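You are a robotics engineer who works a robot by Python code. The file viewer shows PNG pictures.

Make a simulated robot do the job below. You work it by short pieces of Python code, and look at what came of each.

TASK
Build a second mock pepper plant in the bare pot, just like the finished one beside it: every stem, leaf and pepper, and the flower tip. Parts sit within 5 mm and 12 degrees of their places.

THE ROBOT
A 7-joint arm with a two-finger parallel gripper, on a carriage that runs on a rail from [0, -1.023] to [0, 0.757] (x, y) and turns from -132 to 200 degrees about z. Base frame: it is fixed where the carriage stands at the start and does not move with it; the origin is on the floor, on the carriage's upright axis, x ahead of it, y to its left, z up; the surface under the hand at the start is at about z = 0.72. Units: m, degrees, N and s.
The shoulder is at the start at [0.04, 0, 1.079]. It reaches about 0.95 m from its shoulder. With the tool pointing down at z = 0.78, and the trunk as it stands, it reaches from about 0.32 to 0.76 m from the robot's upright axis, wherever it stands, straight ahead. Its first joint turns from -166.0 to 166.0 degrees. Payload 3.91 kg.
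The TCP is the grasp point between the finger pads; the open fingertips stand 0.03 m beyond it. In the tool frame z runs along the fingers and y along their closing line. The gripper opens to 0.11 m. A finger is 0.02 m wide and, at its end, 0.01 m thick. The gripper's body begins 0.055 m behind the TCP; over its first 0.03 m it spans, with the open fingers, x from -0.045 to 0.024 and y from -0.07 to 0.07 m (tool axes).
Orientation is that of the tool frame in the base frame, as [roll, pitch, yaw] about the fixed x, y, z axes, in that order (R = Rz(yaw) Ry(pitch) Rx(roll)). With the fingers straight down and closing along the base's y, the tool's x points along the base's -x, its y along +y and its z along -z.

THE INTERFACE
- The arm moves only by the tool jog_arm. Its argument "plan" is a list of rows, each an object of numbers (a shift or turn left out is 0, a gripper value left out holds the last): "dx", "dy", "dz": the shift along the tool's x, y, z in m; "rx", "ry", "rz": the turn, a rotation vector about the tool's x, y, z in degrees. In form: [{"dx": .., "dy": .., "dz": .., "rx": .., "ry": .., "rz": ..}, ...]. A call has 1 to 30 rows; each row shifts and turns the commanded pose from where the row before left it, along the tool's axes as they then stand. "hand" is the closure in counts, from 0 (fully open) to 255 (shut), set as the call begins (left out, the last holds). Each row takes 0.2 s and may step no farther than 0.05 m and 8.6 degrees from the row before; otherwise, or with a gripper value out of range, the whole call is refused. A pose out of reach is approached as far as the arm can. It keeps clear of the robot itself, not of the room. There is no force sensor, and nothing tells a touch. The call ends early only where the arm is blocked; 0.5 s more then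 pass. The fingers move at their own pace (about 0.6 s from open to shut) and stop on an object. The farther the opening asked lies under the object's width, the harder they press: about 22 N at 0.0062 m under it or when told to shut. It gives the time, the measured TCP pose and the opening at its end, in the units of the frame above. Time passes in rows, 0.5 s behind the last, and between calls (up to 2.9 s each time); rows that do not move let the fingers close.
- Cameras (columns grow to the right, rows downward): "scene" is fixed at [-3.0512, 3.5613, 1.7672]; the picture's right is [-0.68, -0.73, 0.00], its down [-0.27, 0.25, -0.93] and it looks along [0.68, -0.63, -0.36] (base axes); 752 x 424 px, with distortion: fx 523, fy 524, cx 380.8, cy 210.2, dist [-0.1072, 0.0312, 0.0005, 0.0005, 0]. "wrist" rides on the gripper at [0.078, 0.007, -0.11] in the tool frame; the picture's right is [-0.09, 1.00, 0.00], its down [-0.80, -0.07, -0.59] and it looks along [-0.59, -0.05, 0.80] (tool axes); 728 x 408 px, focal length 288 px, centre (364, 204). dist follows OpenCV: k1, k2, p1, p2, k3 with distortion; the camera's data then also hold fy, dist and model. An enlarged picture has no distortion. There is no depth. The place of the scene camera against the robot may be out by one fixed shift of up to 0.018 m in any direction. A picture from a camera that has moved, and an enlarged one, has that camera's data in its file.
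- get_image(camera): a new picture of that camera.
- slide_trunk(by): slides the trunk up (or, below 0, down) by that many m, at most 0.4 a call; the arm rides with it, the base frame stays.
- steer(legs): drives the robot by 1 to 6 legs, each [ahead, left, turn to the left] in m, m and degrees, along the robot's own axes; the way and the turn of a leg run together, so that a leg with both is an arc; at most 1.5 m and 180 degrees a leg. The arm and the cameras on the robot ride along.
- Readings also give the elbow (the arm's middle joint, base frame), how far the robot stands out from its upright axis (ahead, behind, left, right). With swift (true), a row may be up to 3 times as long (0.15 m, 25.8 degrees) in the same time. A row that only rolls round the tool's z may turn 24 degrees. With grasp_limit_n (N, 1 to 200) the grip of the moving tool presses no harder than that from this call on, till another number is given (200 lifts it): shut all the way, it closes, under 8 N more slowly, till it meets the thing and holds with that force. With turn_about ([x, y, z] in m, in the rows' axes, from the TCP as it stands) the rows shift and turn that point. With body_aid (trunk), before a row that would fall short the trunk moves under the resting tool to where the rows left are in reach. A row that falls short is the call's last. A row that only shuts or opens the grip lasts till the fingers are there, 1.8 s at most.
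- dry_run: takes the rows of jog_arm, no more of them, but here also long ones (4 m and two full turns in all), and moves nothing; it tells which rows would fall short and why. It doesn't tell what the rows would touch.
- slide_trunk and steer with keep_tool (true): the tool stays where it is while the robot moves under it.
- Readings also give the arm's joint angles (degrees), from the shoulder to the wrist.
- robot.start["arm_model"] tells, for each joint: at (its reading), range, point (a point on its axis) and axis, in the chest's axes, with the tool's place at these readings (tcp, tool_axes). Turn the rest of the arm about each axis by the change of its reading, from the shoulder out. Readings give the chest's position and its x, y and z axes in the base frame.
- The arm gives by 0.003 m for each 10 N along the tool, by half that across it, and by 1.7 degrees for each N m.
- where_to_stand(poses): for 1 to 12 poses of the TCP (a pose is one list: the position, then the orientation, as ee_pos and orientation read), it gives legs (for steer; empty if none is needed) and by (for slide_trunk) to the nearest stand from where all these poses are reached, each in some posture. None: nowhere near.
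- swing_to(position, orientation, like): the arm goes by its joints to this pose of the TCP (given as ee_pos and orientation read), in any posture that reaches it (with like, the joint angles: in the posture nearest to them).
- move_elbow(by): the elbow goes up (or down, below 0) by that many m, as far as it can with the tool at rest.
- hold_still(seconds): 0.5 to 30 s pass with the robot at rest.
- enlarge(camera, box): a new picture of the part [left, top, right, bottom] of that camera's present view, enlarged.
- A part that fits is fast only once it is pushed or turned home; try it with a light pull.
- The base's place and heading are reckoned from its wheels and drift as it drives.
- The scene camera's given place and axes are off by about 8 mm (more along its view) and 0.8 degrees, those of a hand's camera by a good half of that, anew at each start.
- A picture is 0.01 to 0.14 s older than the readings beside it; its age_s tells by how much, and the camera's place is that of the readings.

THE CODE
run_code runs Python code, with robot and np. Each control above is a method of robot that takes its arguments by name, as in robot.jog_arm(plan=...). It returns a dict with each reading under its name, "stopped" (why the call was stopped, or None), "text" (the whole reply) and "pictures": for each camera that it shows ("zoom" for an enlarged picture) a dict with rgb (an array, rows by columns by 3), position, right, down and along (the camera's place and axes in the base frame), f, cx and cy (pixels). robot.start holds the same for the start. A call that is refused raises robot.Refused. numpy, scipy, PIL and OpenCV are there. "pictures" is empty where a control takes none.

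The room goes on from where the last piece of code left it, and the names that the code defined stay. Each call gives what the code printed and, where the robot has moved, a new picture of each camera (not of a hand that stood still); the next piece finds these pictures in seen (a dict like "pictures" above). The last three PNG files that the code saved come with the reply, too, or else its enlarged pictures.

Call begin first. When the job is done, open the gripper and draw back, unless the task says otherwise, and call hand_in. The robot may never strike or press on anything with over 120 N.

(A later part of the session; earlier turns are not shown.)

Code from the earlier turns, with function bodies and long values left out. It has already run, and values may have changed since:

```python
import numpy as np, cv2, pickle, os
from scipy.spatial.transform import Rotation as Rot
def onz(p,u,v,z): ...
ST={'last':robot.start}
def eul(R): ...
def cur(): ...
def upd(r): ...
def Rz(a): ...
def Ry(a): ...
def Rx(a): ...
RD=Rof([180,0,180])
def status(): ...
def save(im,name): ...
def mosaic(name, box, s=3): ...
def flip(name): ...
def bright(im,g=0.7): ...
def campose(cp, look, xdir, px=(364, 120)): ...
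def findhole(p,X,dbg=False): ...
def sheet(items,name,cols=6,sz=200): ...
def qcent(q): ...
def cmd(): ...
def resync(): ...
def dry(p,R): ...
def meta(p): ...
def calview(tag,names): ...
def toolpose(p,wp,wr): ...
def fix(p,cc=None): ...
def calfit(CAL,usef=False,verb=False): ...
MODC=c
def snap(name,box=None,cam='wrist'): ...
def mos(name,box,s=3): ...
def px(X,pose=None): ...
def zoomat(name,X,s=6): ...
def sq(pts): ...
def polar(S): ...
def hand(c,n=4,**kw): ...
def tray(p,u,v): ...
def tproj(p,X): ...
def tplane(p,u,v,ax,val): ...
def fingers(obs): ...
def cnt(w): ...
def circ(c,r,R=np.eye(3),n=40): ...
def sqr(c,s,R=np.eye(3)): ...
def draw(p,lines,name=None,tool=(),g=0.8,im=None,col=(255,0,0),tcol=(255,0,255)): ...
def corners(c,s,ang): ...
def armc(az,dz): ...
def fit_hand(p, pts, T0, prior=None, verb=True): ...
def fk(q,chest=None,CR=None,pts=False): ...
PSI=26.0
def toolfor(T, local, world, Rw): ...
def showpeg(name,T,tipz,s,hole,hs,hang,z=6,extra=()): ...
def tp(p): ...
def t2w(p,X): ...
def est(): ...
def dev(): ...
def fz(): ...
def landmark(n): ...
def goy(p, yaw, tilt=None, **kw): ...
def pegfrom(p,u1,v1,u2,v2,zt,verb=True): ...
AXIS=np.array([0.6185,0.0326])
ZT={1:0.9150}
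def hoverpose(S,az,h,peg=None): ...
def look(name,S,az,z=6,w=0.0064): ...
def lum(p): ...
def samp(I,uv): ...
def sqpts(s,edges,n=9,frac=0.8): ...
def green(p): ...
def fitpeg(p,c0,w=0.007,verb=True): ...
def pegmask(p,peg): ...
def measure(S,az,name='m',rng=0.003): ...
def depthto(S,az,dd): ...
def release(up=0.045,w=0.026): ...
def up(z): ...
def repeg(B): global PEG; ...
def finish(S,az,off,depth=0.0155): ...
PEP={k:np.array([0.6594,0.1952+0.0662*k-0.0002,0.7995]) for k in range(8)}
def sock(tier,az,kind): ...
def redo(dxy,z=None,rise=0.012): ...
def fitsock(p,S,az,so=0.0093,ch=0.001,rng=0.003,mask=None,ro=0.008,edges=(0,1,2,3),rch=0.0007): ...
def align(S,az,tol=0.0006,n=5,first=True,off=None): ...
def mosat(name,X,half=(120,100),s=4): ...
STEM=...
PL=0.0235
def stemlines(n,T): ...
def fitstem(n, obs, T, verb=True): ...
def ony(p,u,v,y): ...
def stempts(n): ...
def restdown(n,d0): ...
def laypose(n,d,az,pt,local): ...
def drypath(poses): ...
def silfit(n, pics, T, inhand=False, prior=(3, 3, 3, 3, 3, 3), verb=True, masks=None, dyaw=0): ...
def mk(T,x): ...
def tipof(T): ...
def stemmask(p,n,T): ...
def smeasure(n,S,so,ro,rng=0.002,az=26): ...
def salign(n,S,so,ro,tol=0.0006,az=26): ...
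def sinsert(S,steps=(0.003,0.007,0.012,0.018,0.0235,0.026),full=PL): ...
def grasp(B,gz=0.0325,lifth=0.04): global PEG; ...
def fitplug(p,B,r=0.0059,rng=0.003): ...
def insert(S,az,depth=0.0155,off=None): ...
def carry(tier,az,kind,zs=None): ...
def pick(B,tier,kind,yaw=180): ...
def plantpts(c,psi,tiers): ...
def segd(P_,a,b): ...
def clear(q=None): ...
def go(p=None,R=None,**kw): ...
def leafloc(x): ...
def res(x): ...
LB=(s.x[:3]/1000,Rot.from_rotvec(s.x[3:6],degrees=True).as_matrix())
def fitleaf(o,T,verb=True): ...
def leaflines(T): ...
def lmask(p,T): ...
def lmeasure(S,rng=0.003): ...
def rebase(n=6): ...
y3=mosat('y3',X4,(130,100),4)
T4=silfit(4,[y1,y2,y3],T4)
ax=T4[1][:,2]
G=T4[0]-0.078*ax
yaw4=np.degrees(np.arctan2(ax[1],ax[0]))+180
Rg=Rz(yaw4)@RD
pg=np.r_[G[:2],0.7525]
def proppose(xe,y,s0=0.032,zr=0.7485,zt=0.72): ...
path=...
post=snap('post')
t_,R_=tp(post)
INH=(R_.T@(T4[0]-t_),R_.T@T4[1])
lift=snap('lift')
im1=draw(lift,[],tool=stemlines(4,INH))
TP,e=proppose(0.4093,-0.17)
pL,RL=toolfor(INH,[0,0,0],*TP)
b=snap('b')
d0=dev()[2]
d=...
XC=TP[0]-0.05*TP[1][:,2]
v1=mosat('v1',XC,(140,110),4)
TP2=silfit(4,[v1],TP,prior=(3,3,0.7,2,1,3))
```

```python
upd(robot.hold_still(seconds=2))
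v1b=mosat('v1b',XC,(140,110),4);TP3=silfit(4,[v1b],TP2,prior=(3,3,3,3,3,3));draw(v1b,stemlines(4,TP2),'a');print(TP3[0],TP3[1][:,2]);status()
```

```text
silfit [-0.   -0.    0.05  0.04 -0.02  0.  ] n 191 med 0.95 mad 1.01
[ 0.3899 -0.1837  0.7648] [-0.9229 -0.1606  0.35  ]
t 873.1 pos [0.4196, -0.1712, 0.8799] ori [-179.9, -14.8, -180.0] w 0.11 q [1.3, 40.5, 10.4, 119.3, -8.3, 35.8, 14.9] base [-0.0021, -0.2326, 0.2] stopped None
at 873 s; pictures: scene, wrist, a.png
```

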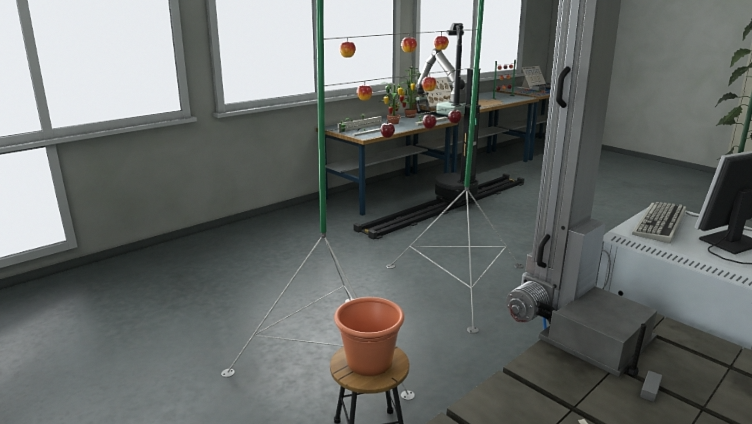

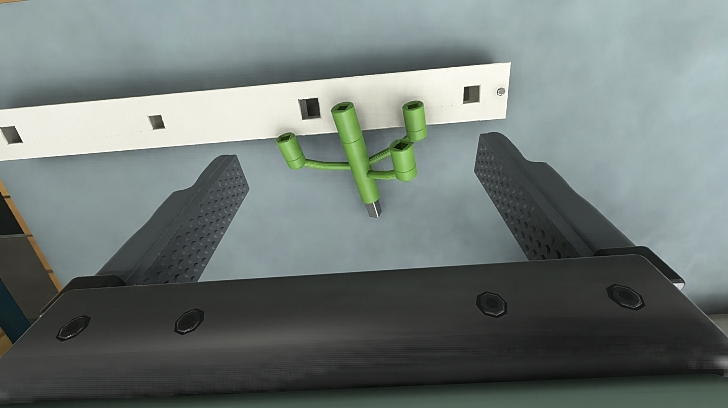

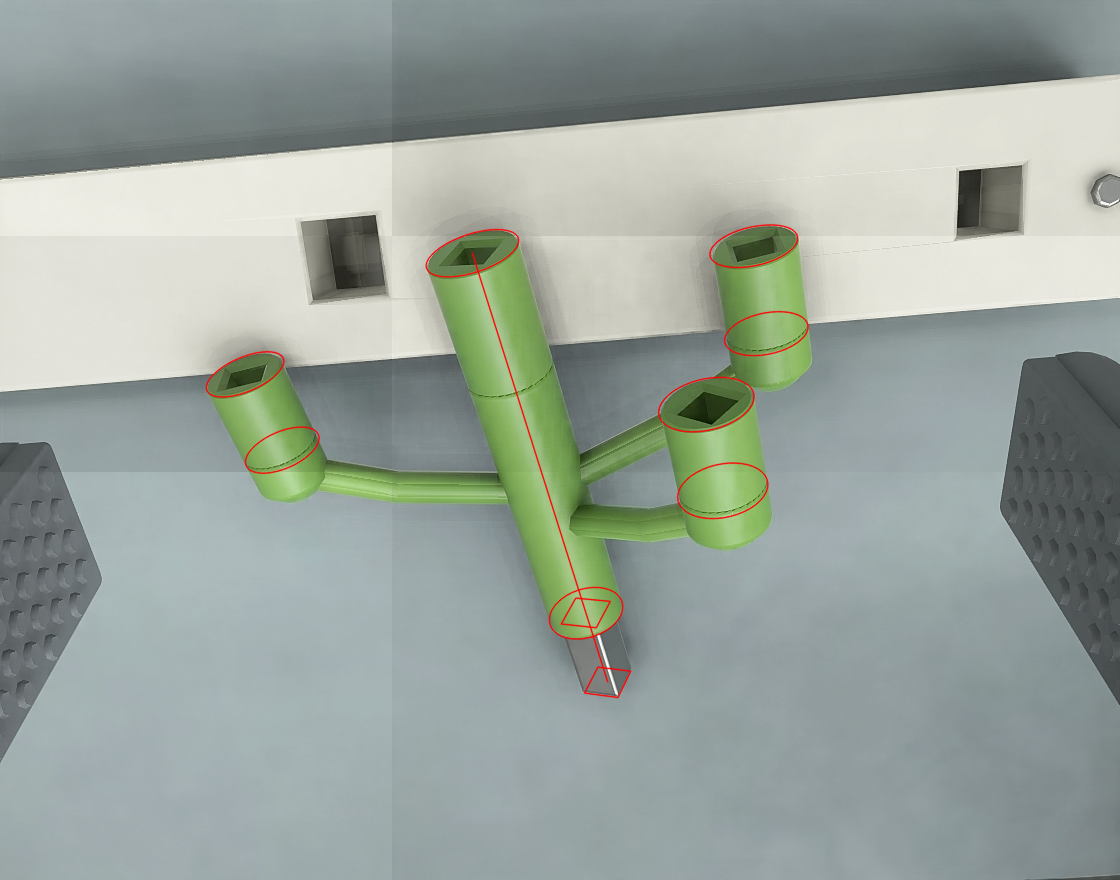

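```python
go([0.36,-0.33,1.05],RD,quiet=True);print(ST['last']['stands out'])
r=upd(robot.steer(legs=[[0,0.40,0]]));print(r['robot x, y, heading'],r['stopped'])
rebase()
def regrasp(T):
    ax=T[1][:,2];yaw=np.degrees(np.arctan2(ax[1],ax[0]));e=-np.r_[ax[:2],0]/np.hypot(*ax[:2])
    Rp=Rz(yaw)@Ry(50)@RD;C=T[0]+e*0.0235;C[2]=0.7485+0.0105
    return C-Rp[:,2]*0.03,Rp,yaw
pp,Rp,yaw=regrasp(TP3);print(pp,yaw)
TOP3=np.r_[AXIS,ZT[3]];INH=(Rp.T@(TP3[0]-pp),Rp.T@TP3[1]);pI,RI=toolfor(INH,[0,0,-0.09-PL],TOP3+[0,0,0.03],Rz(PSI));print(pI,eul(RI))
path=[([0.34,-0.12,1.0],Rz(-70)@RD),([0.36,-0.17,0.92],Rz(-150)@Ry(15)@RD),(pp-Rp[:,2]*0.06+[0,0,0.03],Rp),(pp,Rp)]
path2=[(pp+[0,0,0.15],Rp),([0.38,-0.17,1.10],Rz(-130)@Ry(15)@RD),([0.38,-0.15,1.25],Rz(-40)@Ry(-10)@RD),([0.45,-0.05,1.29],RI),(np.r_[pI[:2],1.28],RI),(pI-[0,0,0.055],RI)]
print(drypath(path+path2))
```

```text
[0.416, 0.209, 1.196, 1.004]
[-0.0023, 0.1684, -0.0] None
rebased [0.3596 0.0687 1.05  ] [179.95    -0.1167 179.8833] [0.5522 0.2205 0.5847]
[ 0.3904 -0.1836  0.7783] -170.1298358130553
[0.6109 0.0223 1.2432] [ 180.       19.5125 -126.4589]
26
every row is in reach
at 888 s; pictures: scene, wrist
```

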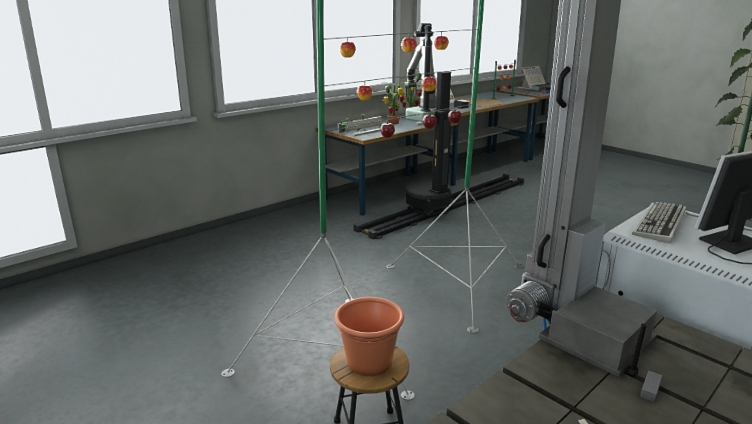

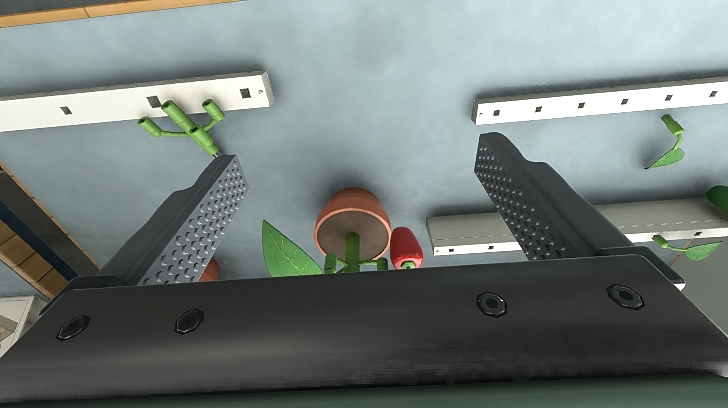

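```python
hand(cnt(0.045),1)
for p,R in path[:3]: go(p,R);print(clear())
go(pp-Rp[:,2]*0.04+[0,0,0.003],Rp,step=0.012,post=2)
v2=mos('v2',[220,0,500,220],4);TP4=silfit(4,[v2],TP3,prior=(2,2,1,1,1,1));draw(v2,stemlines(4,TP4)+[[[0.4093,-0.26,0.7485],[0.4093,-0.1,0.7485]]],'a');print(TP4[0],TP4[1][:,2],dev())
```

```text
go err mm [-0.1 -0.1  0.6] deg 0.1 w 0.0453 q [35.1, 21.9, -10.4, 122.3, 6.5, 36.4, 20.2]
{'upper': np.float64(0.403), 'fore': np.float64(0.168), 'wrist': np.float64(0.145), 'elbow': array([0.18, 0.06, 1.47])}
go err mm [0.8 0.4 0.1] deg 0.14 w 0.0453 q [42.7, 37.0, -12.7, 115.6, 42.9, 33.8, 60.0]
{'upper': np.float64(0.362), 'fore': np.float64(0.198), 'wrist': np.float64(0.162), 'elbow': array([ 0.22, -0.01,  1.42])}
go err mm [ 0.7 -0.6  0.1] deg 0.28 w 0.0453 q [82.4, 55.0, 15.1, 118.4, 89.0, 37.1, 9.7]
{'upper': np.float64(0.404), 'fore': np.float64(0.283), 'wrist': np.float64(0.207), 'elbow': array([ 0.09, -0.16,  1.32])}
go err mm [-1.3  0.6  0.8] deg 0.28 w 0.0453 q [80.8, 61.2, 15.4, 115.0, 93.1, 36.0, 4.7]
silfit [ 0.55 -0.07  0.71 -0.05  0.07  0.06] n 185 med 0.81 mad 0.87
[ 0.3904 -0.1838  0.7655] [-0.9223 -0.1612  0.3513] [-0.7 -0.2  1.1]
at 896 s; pictures: scene, wrist, a.png
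```

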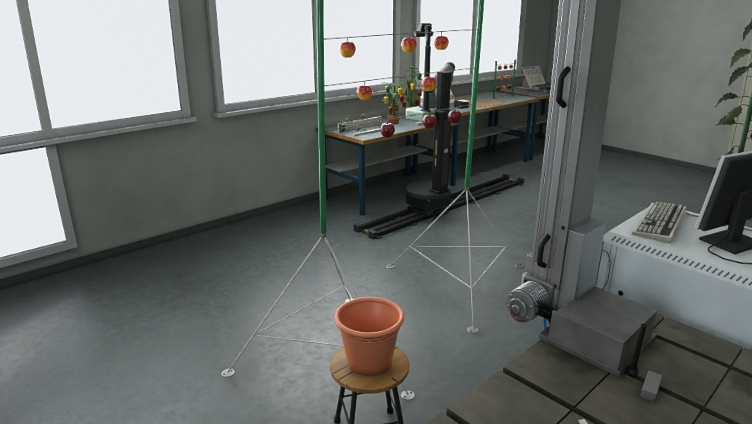

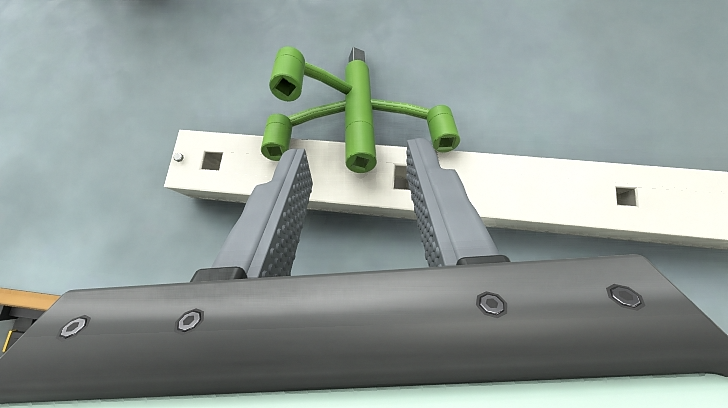

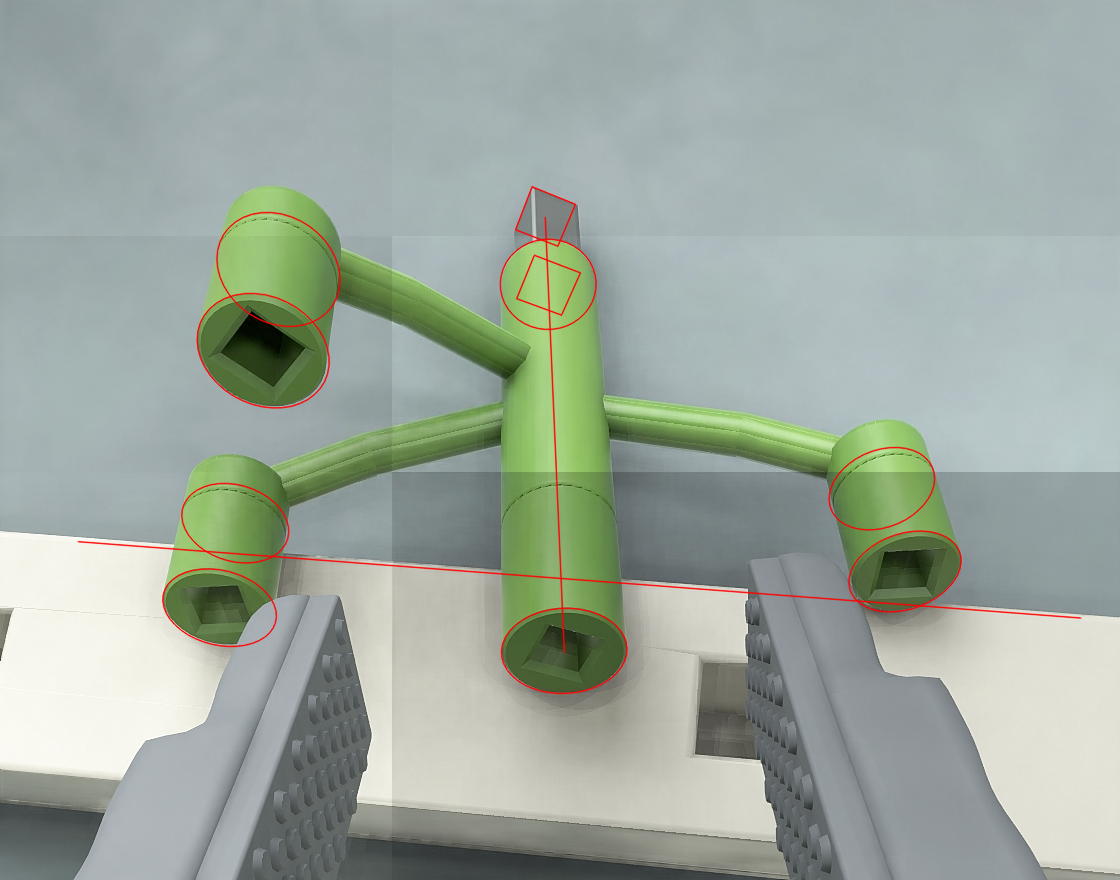

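```python
pp,Rp,yaw=regrasp(TP4);Gt=TP4[0]-0.012*TP4[1][:,2]
hand(cnt(0.03),3)
go(pp-Rp[:,2]*0.015,Rp,step=0.008,post=1,quiet=True);p=snap('x');t_,R_=tp(p);e=R_.T@(Gt-t_)*1000;print(e,dev())
go(pp+Rp@[0,0.5*e[1]/1000,0],Rp,step=0.005,post=2,quiet=True);p=snap('x');t_,R_=tp(p);print(R_.T@(Gt-t_)*1000,dev())
print(hand(cnt(0.022),3),hand(255,5));print(dev())
post=snap('post');t_,R_=tp(post);INH=(R_.T@(TP4[0]-t_),R_.T@TP4[1])
go(cmd()[0]+[0,0,0.02],step=0.006,quiet=True);go(cmd()[0]+[0,0,0.06],step=0.02,post=1)
lift=mos('lift',[210,0,510,250],4)
INH2=silfit(4,[lift],INH,inhand=True,prior=(1.5,1.5,1.5,2,2,2))
save(draw(lift,[],tool=stemlines(4,INH2)),'a');print(INH2[0],INH2[1][:,2],ST['last']['gripper_width'])
```

```text
[-5.088   0.2449 34.7337] [-0.8 -0.1 -0. ]
[-5.8292  0.5537 19.376 ] [0.1 0.2 0.7]
0.0223 0.0163
[0.1 0.1 0.6]
go err mm [0.4 0.9 0.2] deg 0.18 w 0.0163 q [78.2, 54.3, 17.4, 117.0, 92.4, 34.9, 12.0]
silfit [-0.2  -0.52  0.22 -0.25  0.06  0.41] n 162 med 0.79 mad 0.88
[-0.01   -0.0002  0.0083] [-0.3304 -0.0046 -0.9438] 0.0163
at 905 s; pictures: scene, wrist, a.png
```

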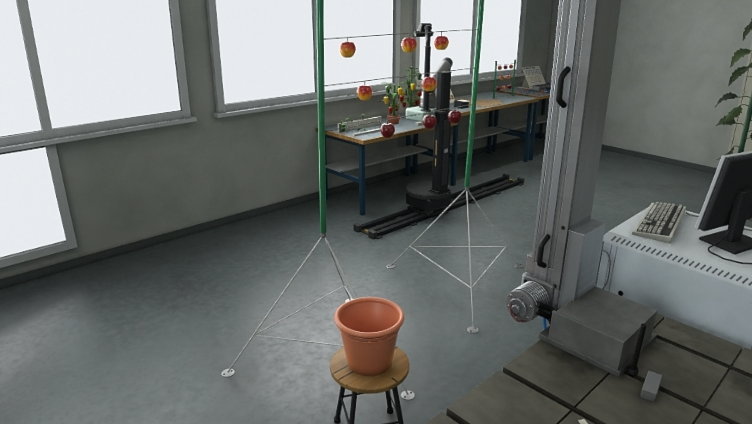

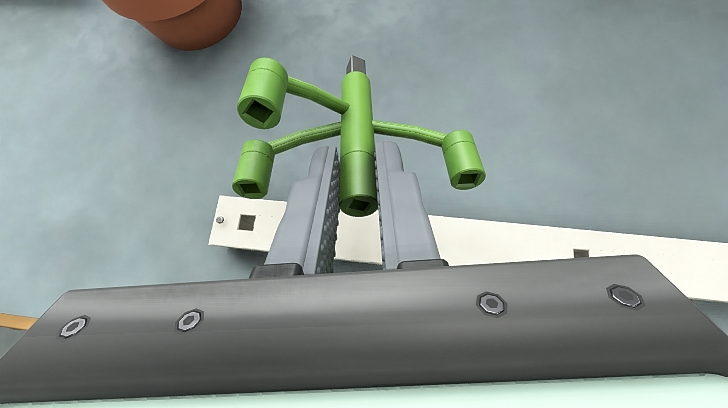

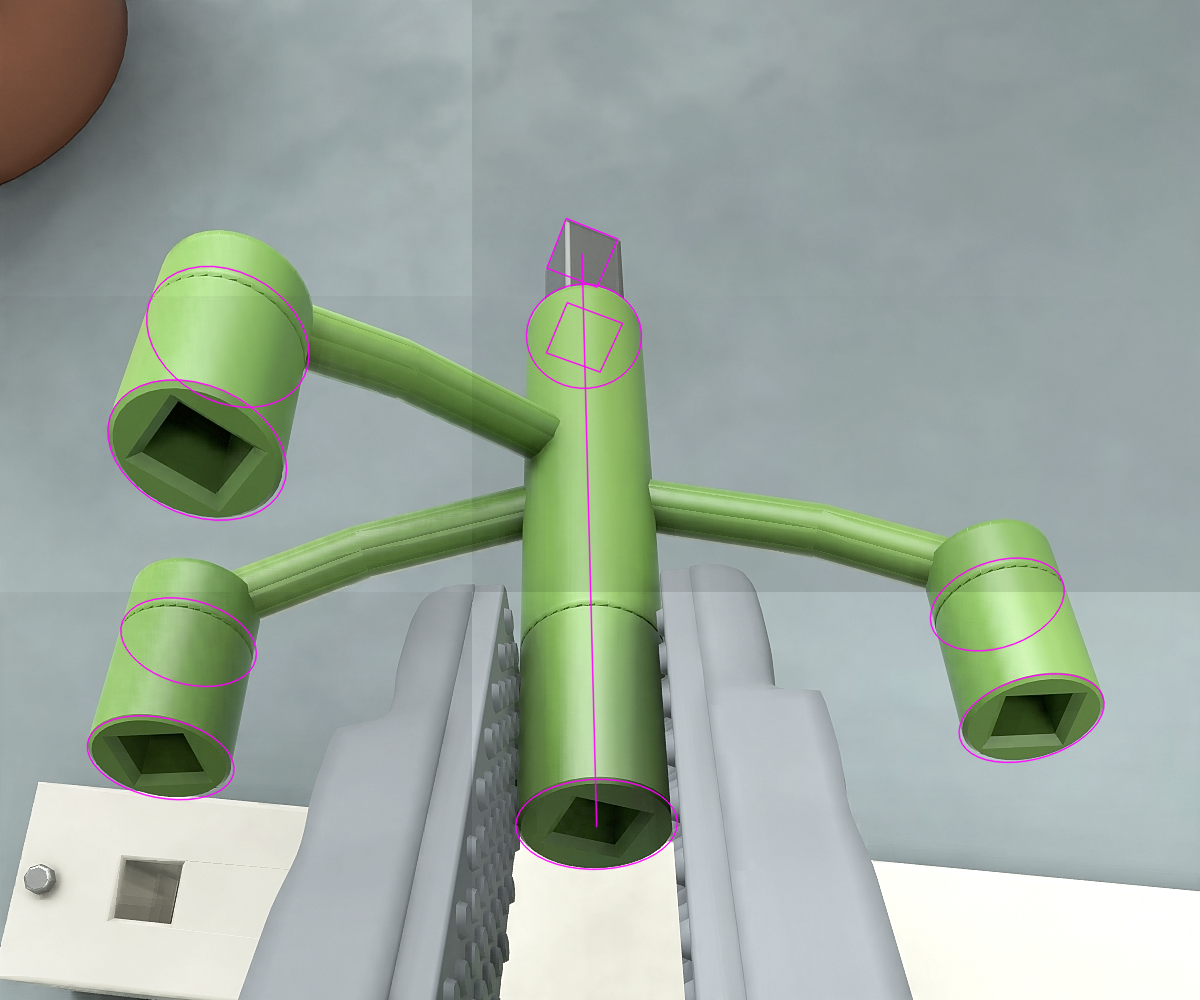

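```python
STEM[4]['r']=0.0085
INH=silfit(4,[lift],INH2,inhand=True,prior=(.5,.5,.5,1,1,1))
pI,RI=toolfor(INH,[0,0,-0.09-PL],TOP3+[0,0,0.022],Rz(PSI))
path2=[([0.36,-0.19,0.95],Rp),([0.35,-0.19,1.10],Rz(-130)@Ry(15)@RD),([0.36,-0.16,1.27],Rz(-40)@Ry(-10)@RD),([0.44,-0.06,1.29],RI),(np.r_[pI[:2],1.28],RI)]
d=drypath(path2+[(pI-[0,0,0.05],RI)]);print(d)
if d.startswith('every'):
    for p,R in path2: go(p,R)
    go(pI,RI,step=0.012,post=2);ST['yaw']=53
    a=zoomat('a',TOP3+[0,0,0.008],6);best=None
    for so in(0.0114,0.0116,0.0118,0.012):
        Sm,am,sc=fitsock(a,TOP3,26,so,0.001,ro=0.0097,rng=0.004);print(so,(Sm-TOP3)*1000,am,sc)
        if best is None or sc>best[0]: best=(sc,so,Sm,am)
    draw(a,[sqr(best[2],best[1],Rz(best[3]))],'a',tool=stemlines(4,INH)[:4])
```

```text
silfit [ 0.05 -0.04 -0.   -0.19  0.31  0.03] n 180 med 0.15 mad 0.87
15
every row is in reach
go err mm [-2.1  0.4  0.1] deg 0.23 w 0.0163 q [81.0, 39.6, 16.2, 122.3, 80.7, 39.2, 27.2]
go err mm [-1.1 -0.2 -0.1] deg 0.53 w 0.0163 q [54.9, 20.7, -0.9, 104.8, 17.0, 59.4, 65.6]
go err mm [-0.2  0.9  0.5] deg 0.28 w 0.0163 q [53.1, 3.8, 7.2, 98.5, 0.5, 67.7, -6.1]
go err mm [ 0.6  1.  -0.6] deg 0.23 w 0.0163 q [55.6, 9.3, 19.8, 90.5, 16.9, 80.5, -92.5]
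go err mm [-0.3  1.7  2.4] deg 0.31 w 0.0163 q [35.1, 28.0, 23.1, 66.5, 7.7, 79.7, -69.5]
go err mm [-0.2  0.1 -1.4] deg 0.31 w 0.0163 q [35.9, 28.2, 23.0, 73.9, 8.1, 72.5, -71.6]
0.0114 [ 0.0417 -0.2926  0.    ] 26.07852742477056 0.6904276575207625
0.0116 [ 0.0662 -0.2933  0.    ] 25.955343128126962 0.7328517970819276
0.0118 [-0.0242 -0.3448  0.    ] 25.9053359495602 0.7112628334036446
0.012 [-0.0333 -0.36    0.    ] 26.04215538950429 0.717047952840775
at 917 s; pictures: scene, wrist, a.png
```

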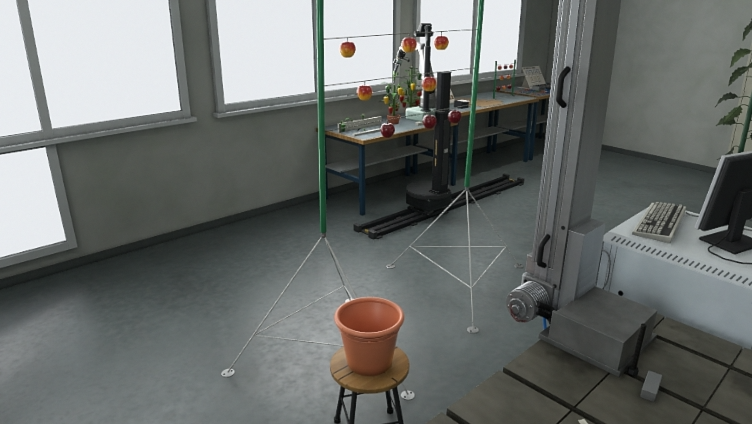

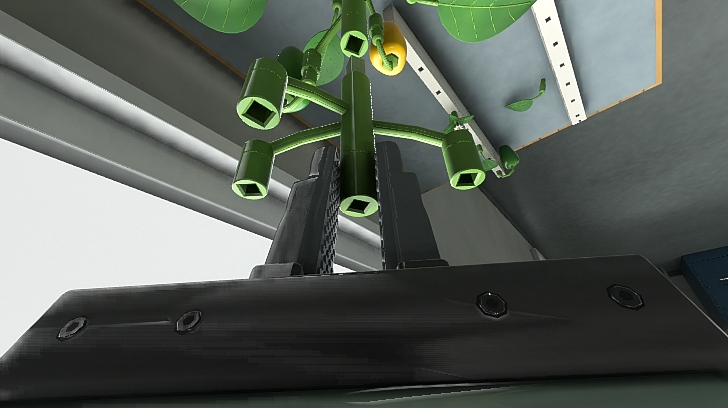

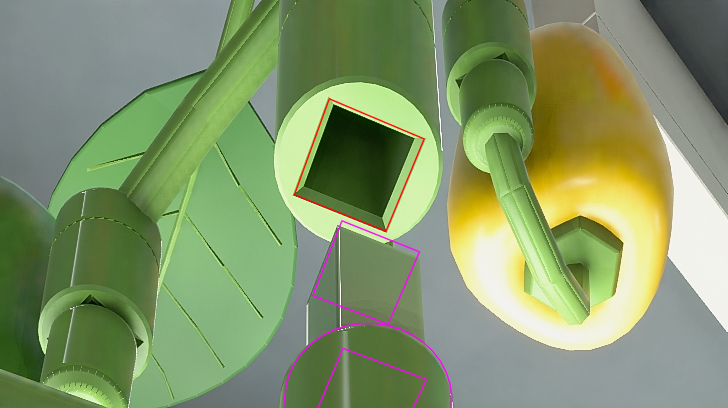

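```python
S,off=salign(4,best[2],best[1],0.0097)
if np.abs(Rz(-26)@off)[:2].max()<0.0008:
    ok=sinsert(S,steps=(0.003,0.007,0.012,0.018,0.023,0.0255))
    a=mos('seat',[210,0,510,250],3);save(draw(a,[],tool=stemlines(4,INH)),'a')
```

```text
sock-pred [-0.01  0.01] az 26.2 score 0.72 sock-peg [ -0.01  -0.85 -21.04]
sock-pred [-0.5 -0.7] az 23.5 score 0.49 sock-peg [-1.36 -0.18 -3.81]
sock-pred [0.5  0.42] az 25.6 score 0.47 sock-peg [-0.12  0.17 -3.39]
go err mm [ 0.8  1.7 -2.4] deg 0.25 w 0.0163 q [36.3, 28.6, 22.9, 77.2, 8.3, 69.0, -72.7]
cmd depth 3.0 real 4.6 dev [ 0.6  0.5 -1.2] [ 0.1 -0.1 -0.1]
cmd depth 7.0 real 8.2 dev [ 1.1 -0.9 -0.9] [ 0.1 -0.2 -0.2]
cmd depth 12.0 real 13.3 dev [ 0.7  0.1 -0.9] [ 0.1 -0.1 -0.1]
cmd depth 18.0 real 19.5 dev [-0.3 -0.1 -1.2] [ 0.1 -0.1 -0.1]
cmd depth 23.0 real 24.1 dev [ 0.4 -0.8 -0.8] [ 0.2 -0.3 -0.2]
cmd depth 25.5 real 24.3 dev [-0.1 -0.5  1.5] [ 0.2 -0.3 -0.2]
at 925 s; pictures: scene, wrist, al.png, a.png
```

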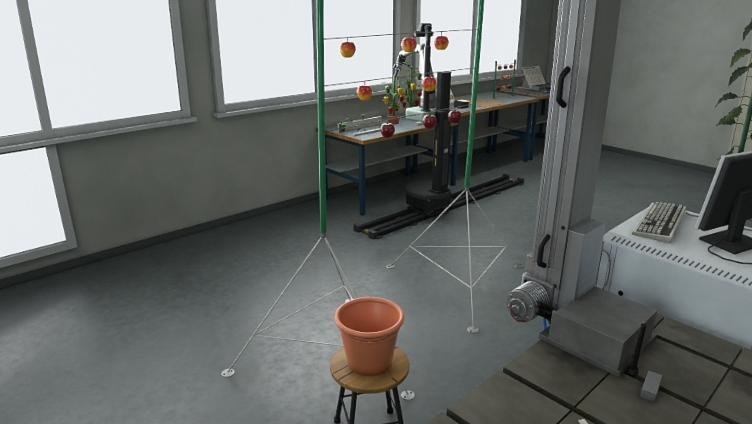

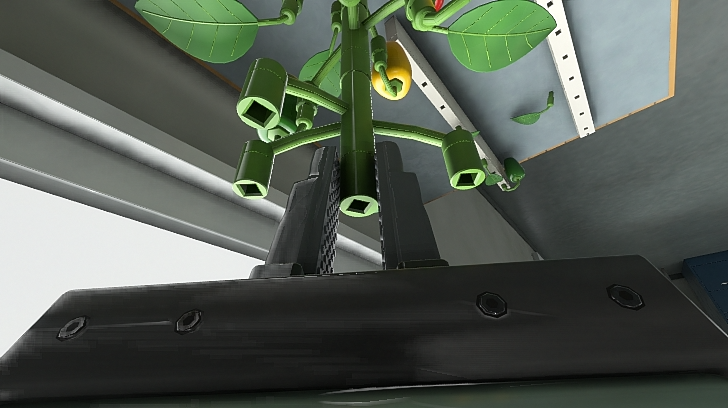

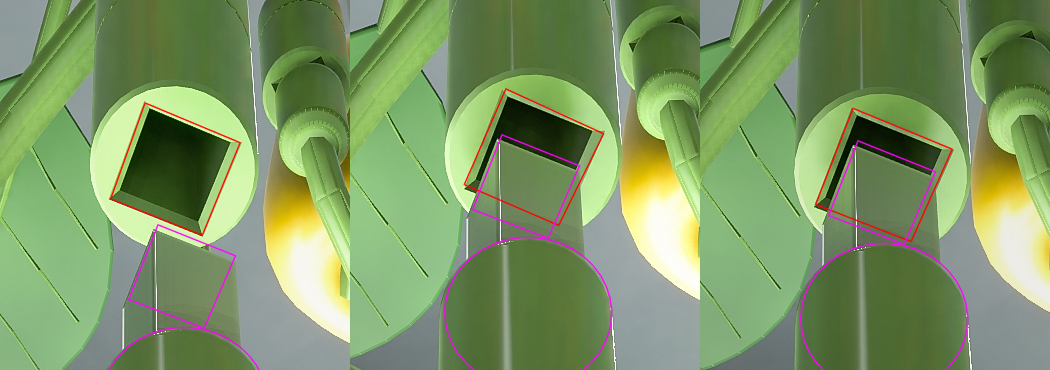

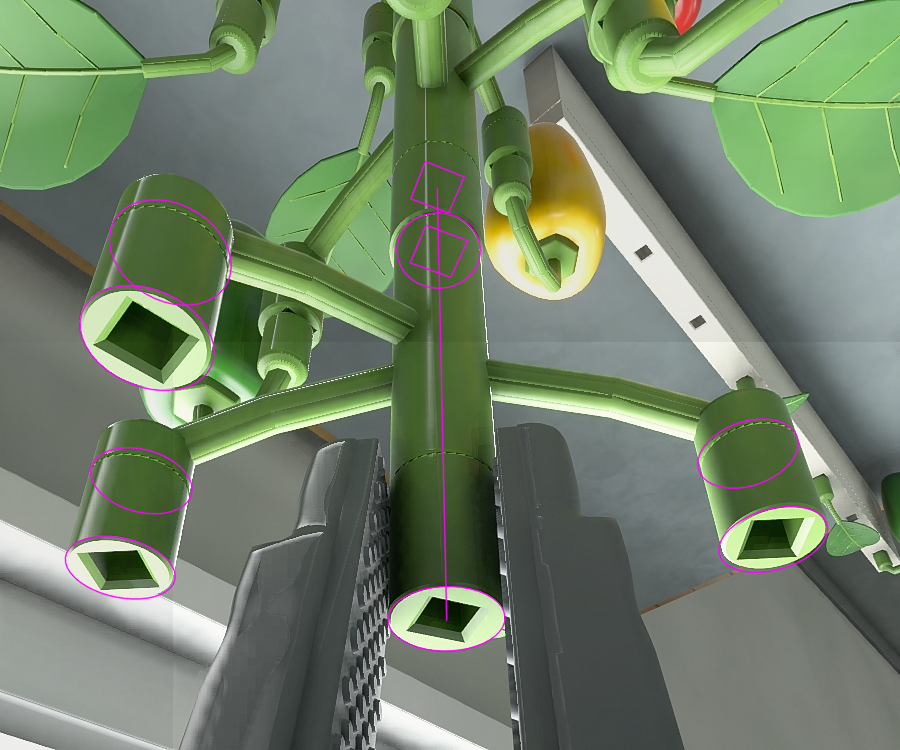

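```python
go(cmd()[0]+[0,0,0.0022],quiet=True);hand(cnt(0.03),5)
go(cmd()[0]+[0,0,0.05],step=0.01,quiet=True)
ZT[4]=1.1852
go([0.57,0.03,1.29],Rz(10)@RD,post=2);hand(0);ST['yaw']=10
a=mos('t4top',[200,0,520,250],3);draw(a,stemlines(4,(np.r_[AXIS,ZT[4]],Rz(26))),'a')
OBS=np.vstack([plantpts(MODC,-8,[1,2,3,4]),[np.r_[MODC,1.24]],plantpts(AXIS,26,[1,2,3,4])])
BA=PEP[5]+[0.0003,-0.0002,0]
print(drypath([([0.46,0.33,1.28],Rz(60)@RD),(np.r_[BA[:2],0.95],Rz(90)@RD),(BA+[0,0,0.03],Rz(90)@RD)]))
```

```text
go err mm [0.6 0.7 0.5] deg 0.3 w 0.0301 q [21.7, 24.1, 10.5, 67.6, -4.2, 88.8, -21.5]
7
every row is in reach
at 932 s; pictures: scene, wrist, a.png
```

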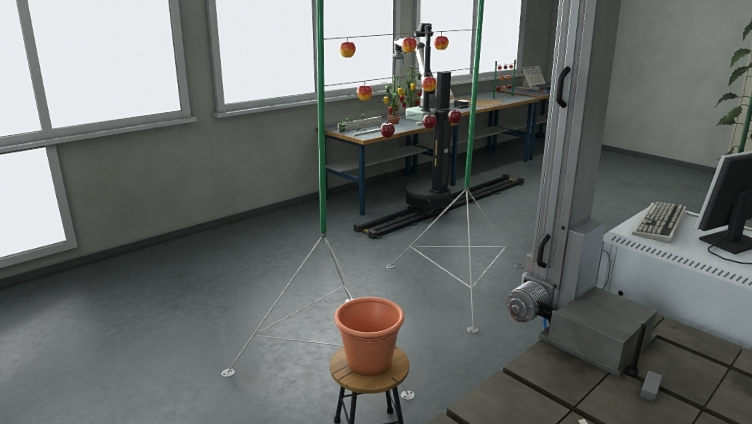

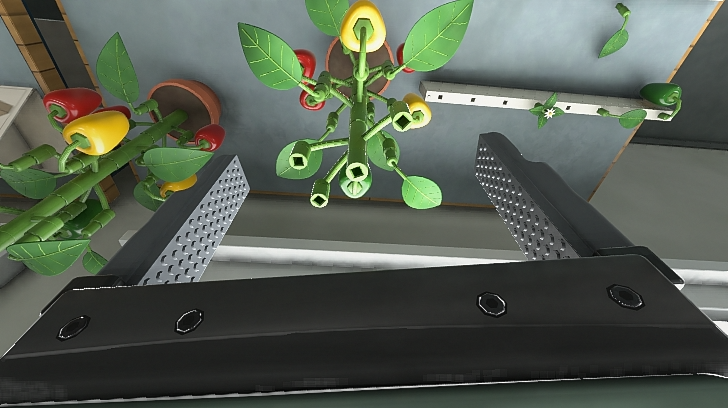

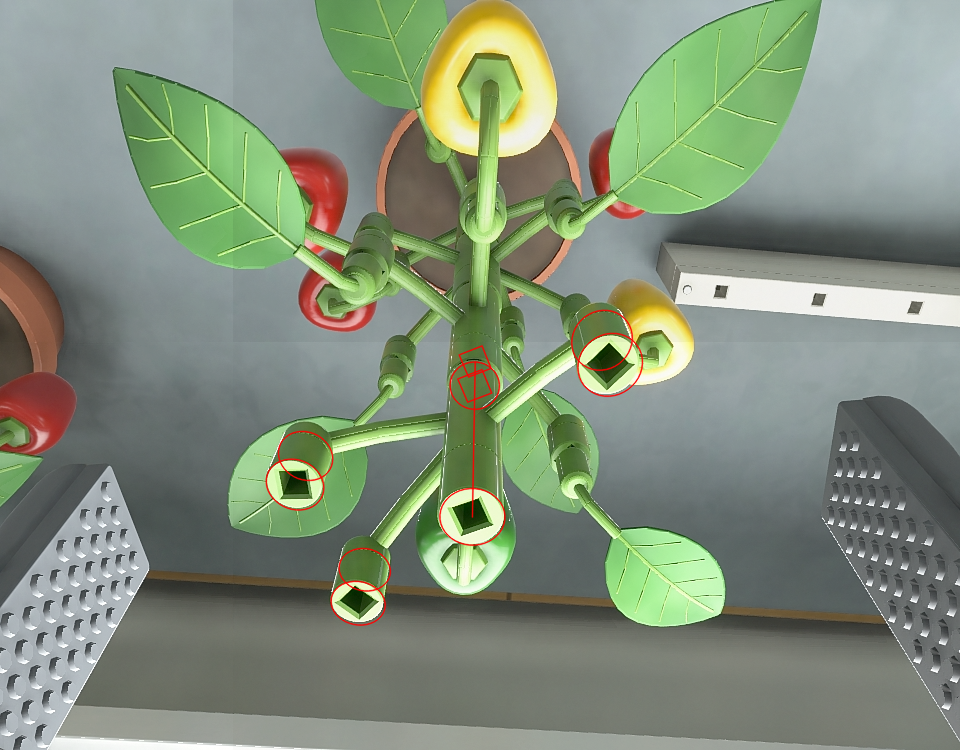

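```python
import inspect
status()
print(BA, LB, PEP[7], ST)
```

```text
t 931.5 pos [0.5707, 0.0308, 1.2904] ori [179.8, -0.1, -170.2] w 0.1099 q [21.7, 24.2, 10.5, 67.6, -4.2, 88.8, -21.6] base [-0.0024, 0.1688, -0.0] stopped None
[0.6597 0.5258 0.7995] (array([0.4917, 0.5152, 0.7365]), array([[ 0.9017, -0.1534,  0.4043],
       [ 0.1389,  0.9882,  0.065 ],
       [-0.4095, -0.0024,  0.9123]])) [0.6594 0.6584 0.7995] {'last': {'stopped': None, 'text': "clock: 931.5\nee_pos: [0.5707, 0.0308, 1.2904]\norientation: [179.8, -0.1, -170.2]\ngripper_width: 0.1099\njoint angles: [21.7, 24.2, 10.5, 67.6, -4.2, 88.8, -21.6]\nelbow: [0.219, 0.1064, 1.4648]\njoints allow a turn about the tool's z of: [210.0, -160.0]\ntrunk travel left (down, up): [-0.579, 0.011]\nrobot x, y, heading: [-0.0024, 0.1688, -0.0]\nstands out: [0.618, 0.209, 0.797, 1.403]\nchest position: [-0.0003, 0.169, 1.1339]\nchest axes: [[1.0, 0.0025, 0.0], [-0.0025, 1.0, 0.0], [0.0, 0.0, 1.0]]", 'clock': 931.5, 'ee_pos': [0.5707, 0.0308, 1.2904], 'orientation': [179.8, -0.1, -170.2], 'gripper_width': 0.1099, 'joint angles': [21.7, 24.2, 10.5, 67.6, -4.2, 88.8, -21.6], 'elbow': [0.219, 0.1064, 1.4648], "joints allow a turn about the tool's z of": [210.0, -160.0], 'trunk travel left (down, up)': [-0.579, 0.011], 'robot x, y, heading': [-0.0024, 0.1688, -0.0], 'stands out': [0.618, 0.209, 0.797, 1.403], 'chest position': [-0.0003, 0.169, 1.1339], 'chest axes': [[1.0, 0.0025, 0.0], [-0.0025, 1.0, 0.0], [0.0, 0.0, 1.0]], 'pictures': {}}, 'cmd': (array([0.5701, 0.03  , 1.2901]), array([[-0.9849, -0.1731, -0.0003],
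       [-0.1731,  0.9849,  0.0005],
       [ 0.0003,  0.0005, -1.    ]])), 'yaw': 10}
at 932 s; pictures: none, as the robot has not moved
```

```python
hand(cnt(0.028),1)
goy([0.46,0.33,1.28],60,quiet=True)
goy([0.52,0.45,1.05],80,quiet=True)
goy(np.r_[BA[:2],0.94],90);print(clear())
a=snap('a');save(draw(a,[circ(BA+[0,0,0.0012],0.006),sqr(BA,0.0093)]+leaflines(LB)),'a')
```

```text
go err mm [ 0.5 -0.9 -2.3] deg 0.17 w 0.0284 q [-20.2, 70.3, 27.0, 43.4, -27.0, 70.7, -50.2]
{'upper': np.float64(0.176), 'fore': np.float64(0.186), 'wrist': np.float64(0.335), 'elbow': array([0.38, 0.31, 1.23])}
at 939 s; pictures: scene, wrist, a.png
```

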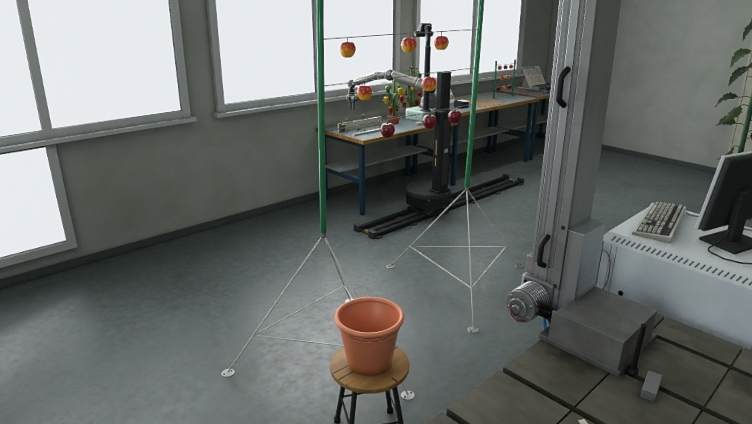

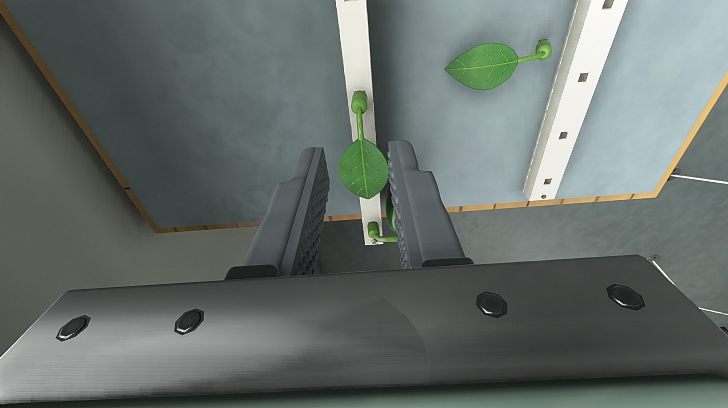

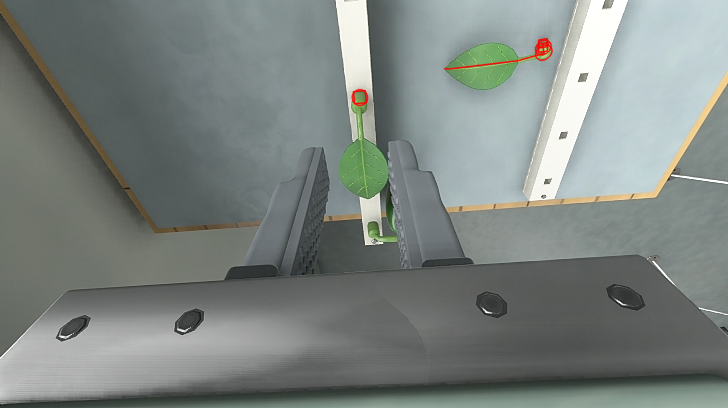

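```python
grasp(BA)
```

```text
plug-pred [0.7 0.9 0. ] score 0.59 plug-tool [  0.1   1.9 -59.4]
at grasp [ 0.7 -1.5 -1.4]
w 0.0105
lifting [ 1.2 -1.4 -0.2]
lifted [ 1.3 -1.9 -0.4] 0.0105
peg [-0.05 -0.11 46.75] twist -0.1 score 0.73
at 946 s; pictures: scene, wrist, pk.png
```

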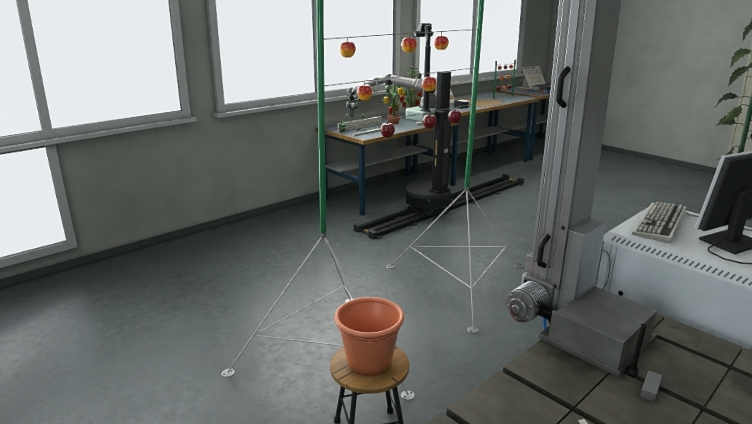

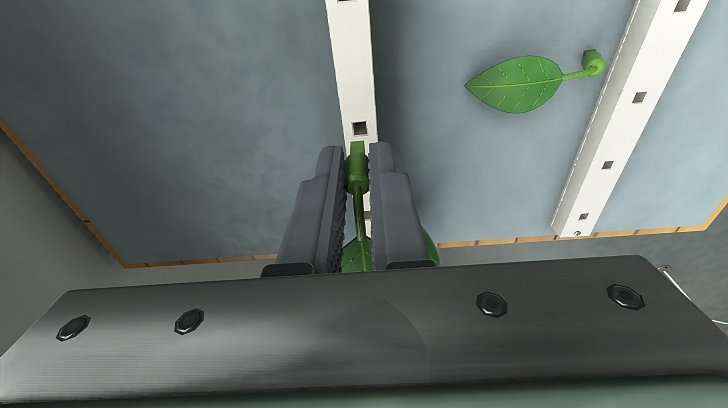

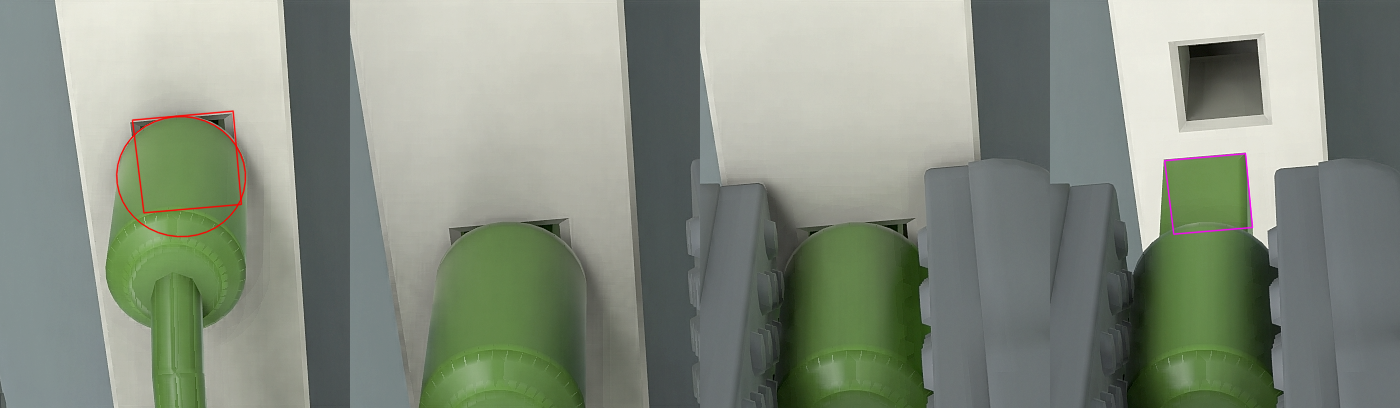

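```python
S=carry(4,141,'L');S,off=align(S,141);print(clear())
```

```text
3
t 954.1 pos [0.5795, 0.0644, 1.2584] ori [-179.8, 0.1, -38.9] w 0.0105 q [33.1, 26.7, 33.6, 72.7, -14.2, 84.7, -142.1] base [-0.0024, 0.1688, -0.0] stopped None
peg [ 0.11  0.43 46.75] twist 1.0 score 0.28
sock-pred [-0.46 -0.27] az 141.4 score 0.44 sock-peg [  0.49  -0.23 -14.66]
sock-pred [ 0.36 -0.11] az 141.8 score 0.33 sock-peg [-0.49 -0.54 -2.48]
sock-pred [0.45 0.99] az 140.3 score 0.32 sock-peg [ 0.28  0.46 -2.51]
{'upper': np.float64(0.32), 'fore': np.float64(0.164), 'wrist': np.float64(0.062), 'elbow': array([0.22, 0.08, 1.46])}
at 958 s; pictures: scene, wrist, al.png
```

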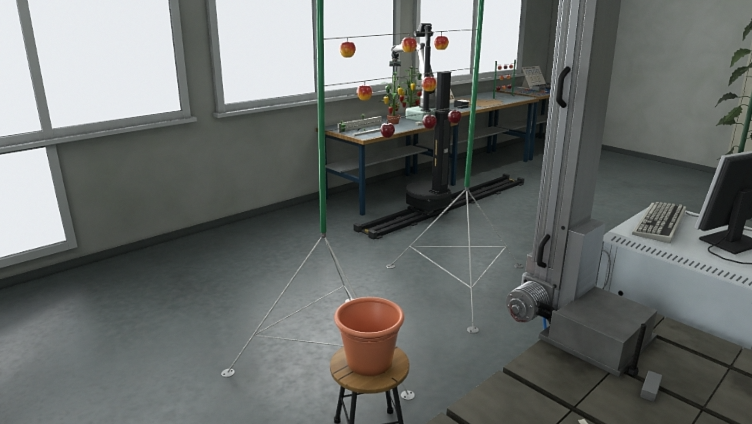

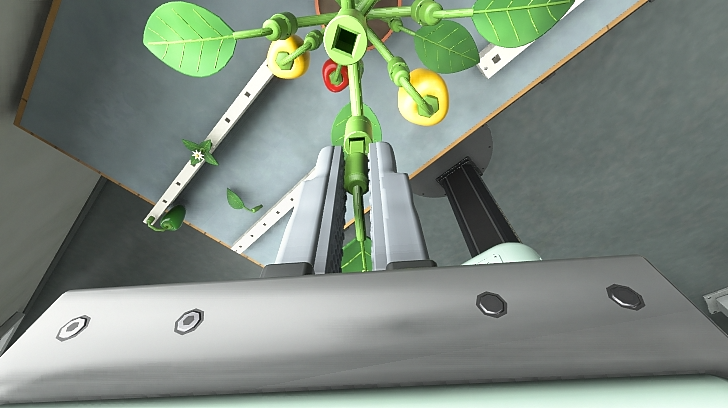

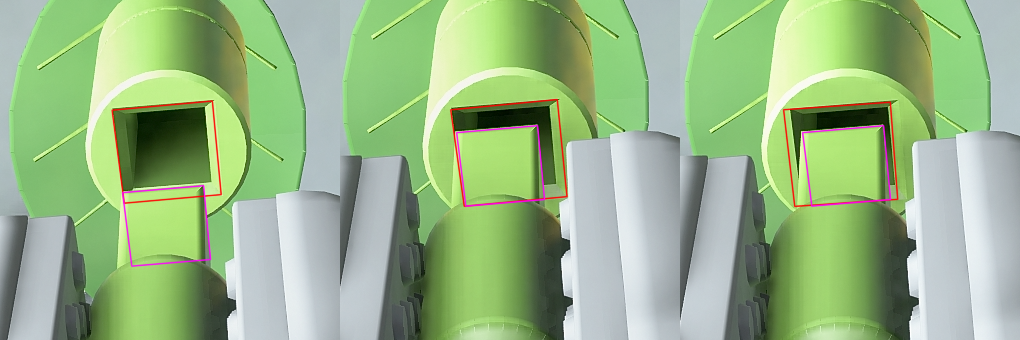

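```python
ok=finish(S,141,off);print(ok)
```

```text
cmd depth 3.0 real 4.7 dev [ 0.5 -0.6 -1.3]
cmd depth 7.0 real 7.3 dev [ 0.1 -0.2  0.1]
cmd depth 12.0 real 12.4 dev [ 0.4  0.1 -0. ]
cmd depth 16.0 real 16.0 dev [ 0.1 -0.6  0.4]
True
at 965 s; pictures: scene, wrist, fin.png
```

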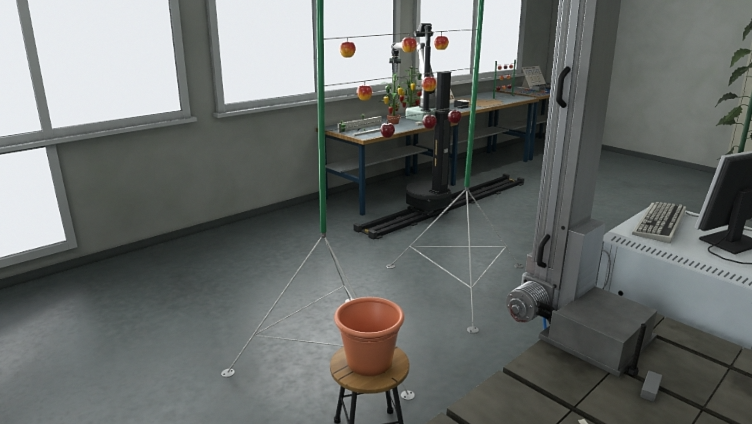

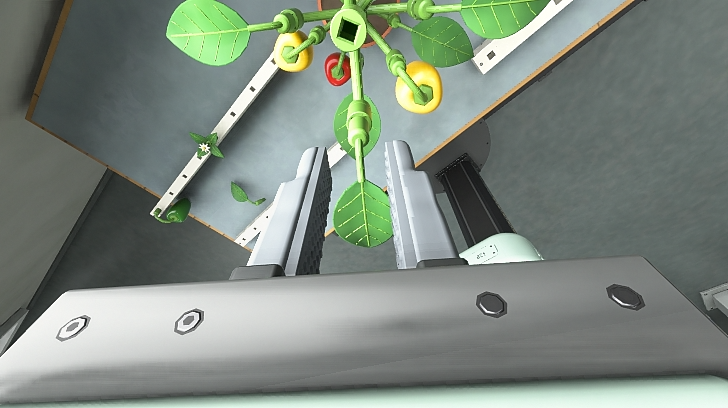

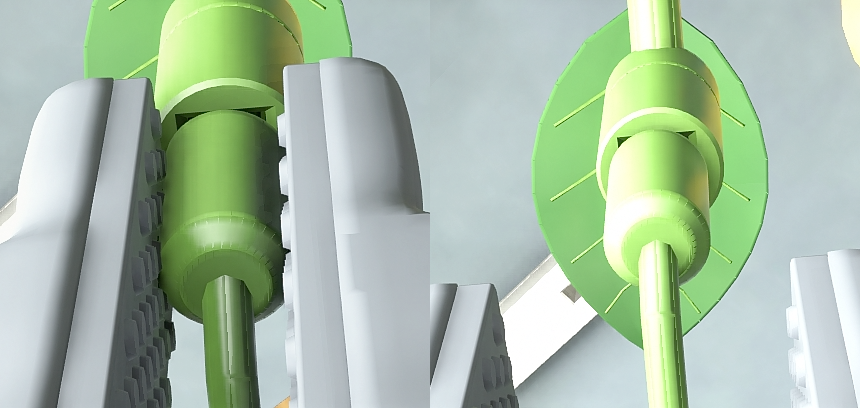

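```python
up(1.28)
goy([0.48,0.32,1.27],90,quiet=True)
goy([0.50,0.45,1.05],20,quiet=True)
RB=LB[1]@RD
pB=LB[0]+0.0325*LB[1][:,2]
print(drypath([(pB+0.12*LB[1][:,2],RB),(pB,RB)]))
go(pB+0.12*LB[1][:,2],RB);ST['yaw']=9
go(pB+0.05*LB[1][:,2],RB,step=0.015,post=1)
a=snap('a');b=zoomat('b',LB[0]+0.005*LB[1][:,2],4)
save(np.vstack([draw(a,leaflines(LB)),draw(b,leaflines(LB))]),'a')
```

```text
3
every row is in reach
go err mm [ 0.6 -0.6  0.6] deg 0.2 w 0.0256 q [-24.2, 73.1, 18.5, 48.8, -8.0, 81.6, 27.4]
go err mm [ 0.6 -0.8 -1.8] deg 0.14 w 0.0256 q [-24.3, 75.4, 17.8, 56.0, -8.1, 72.4, 27.8]
at 973 s; pictures: scene, wrist, a.png
```

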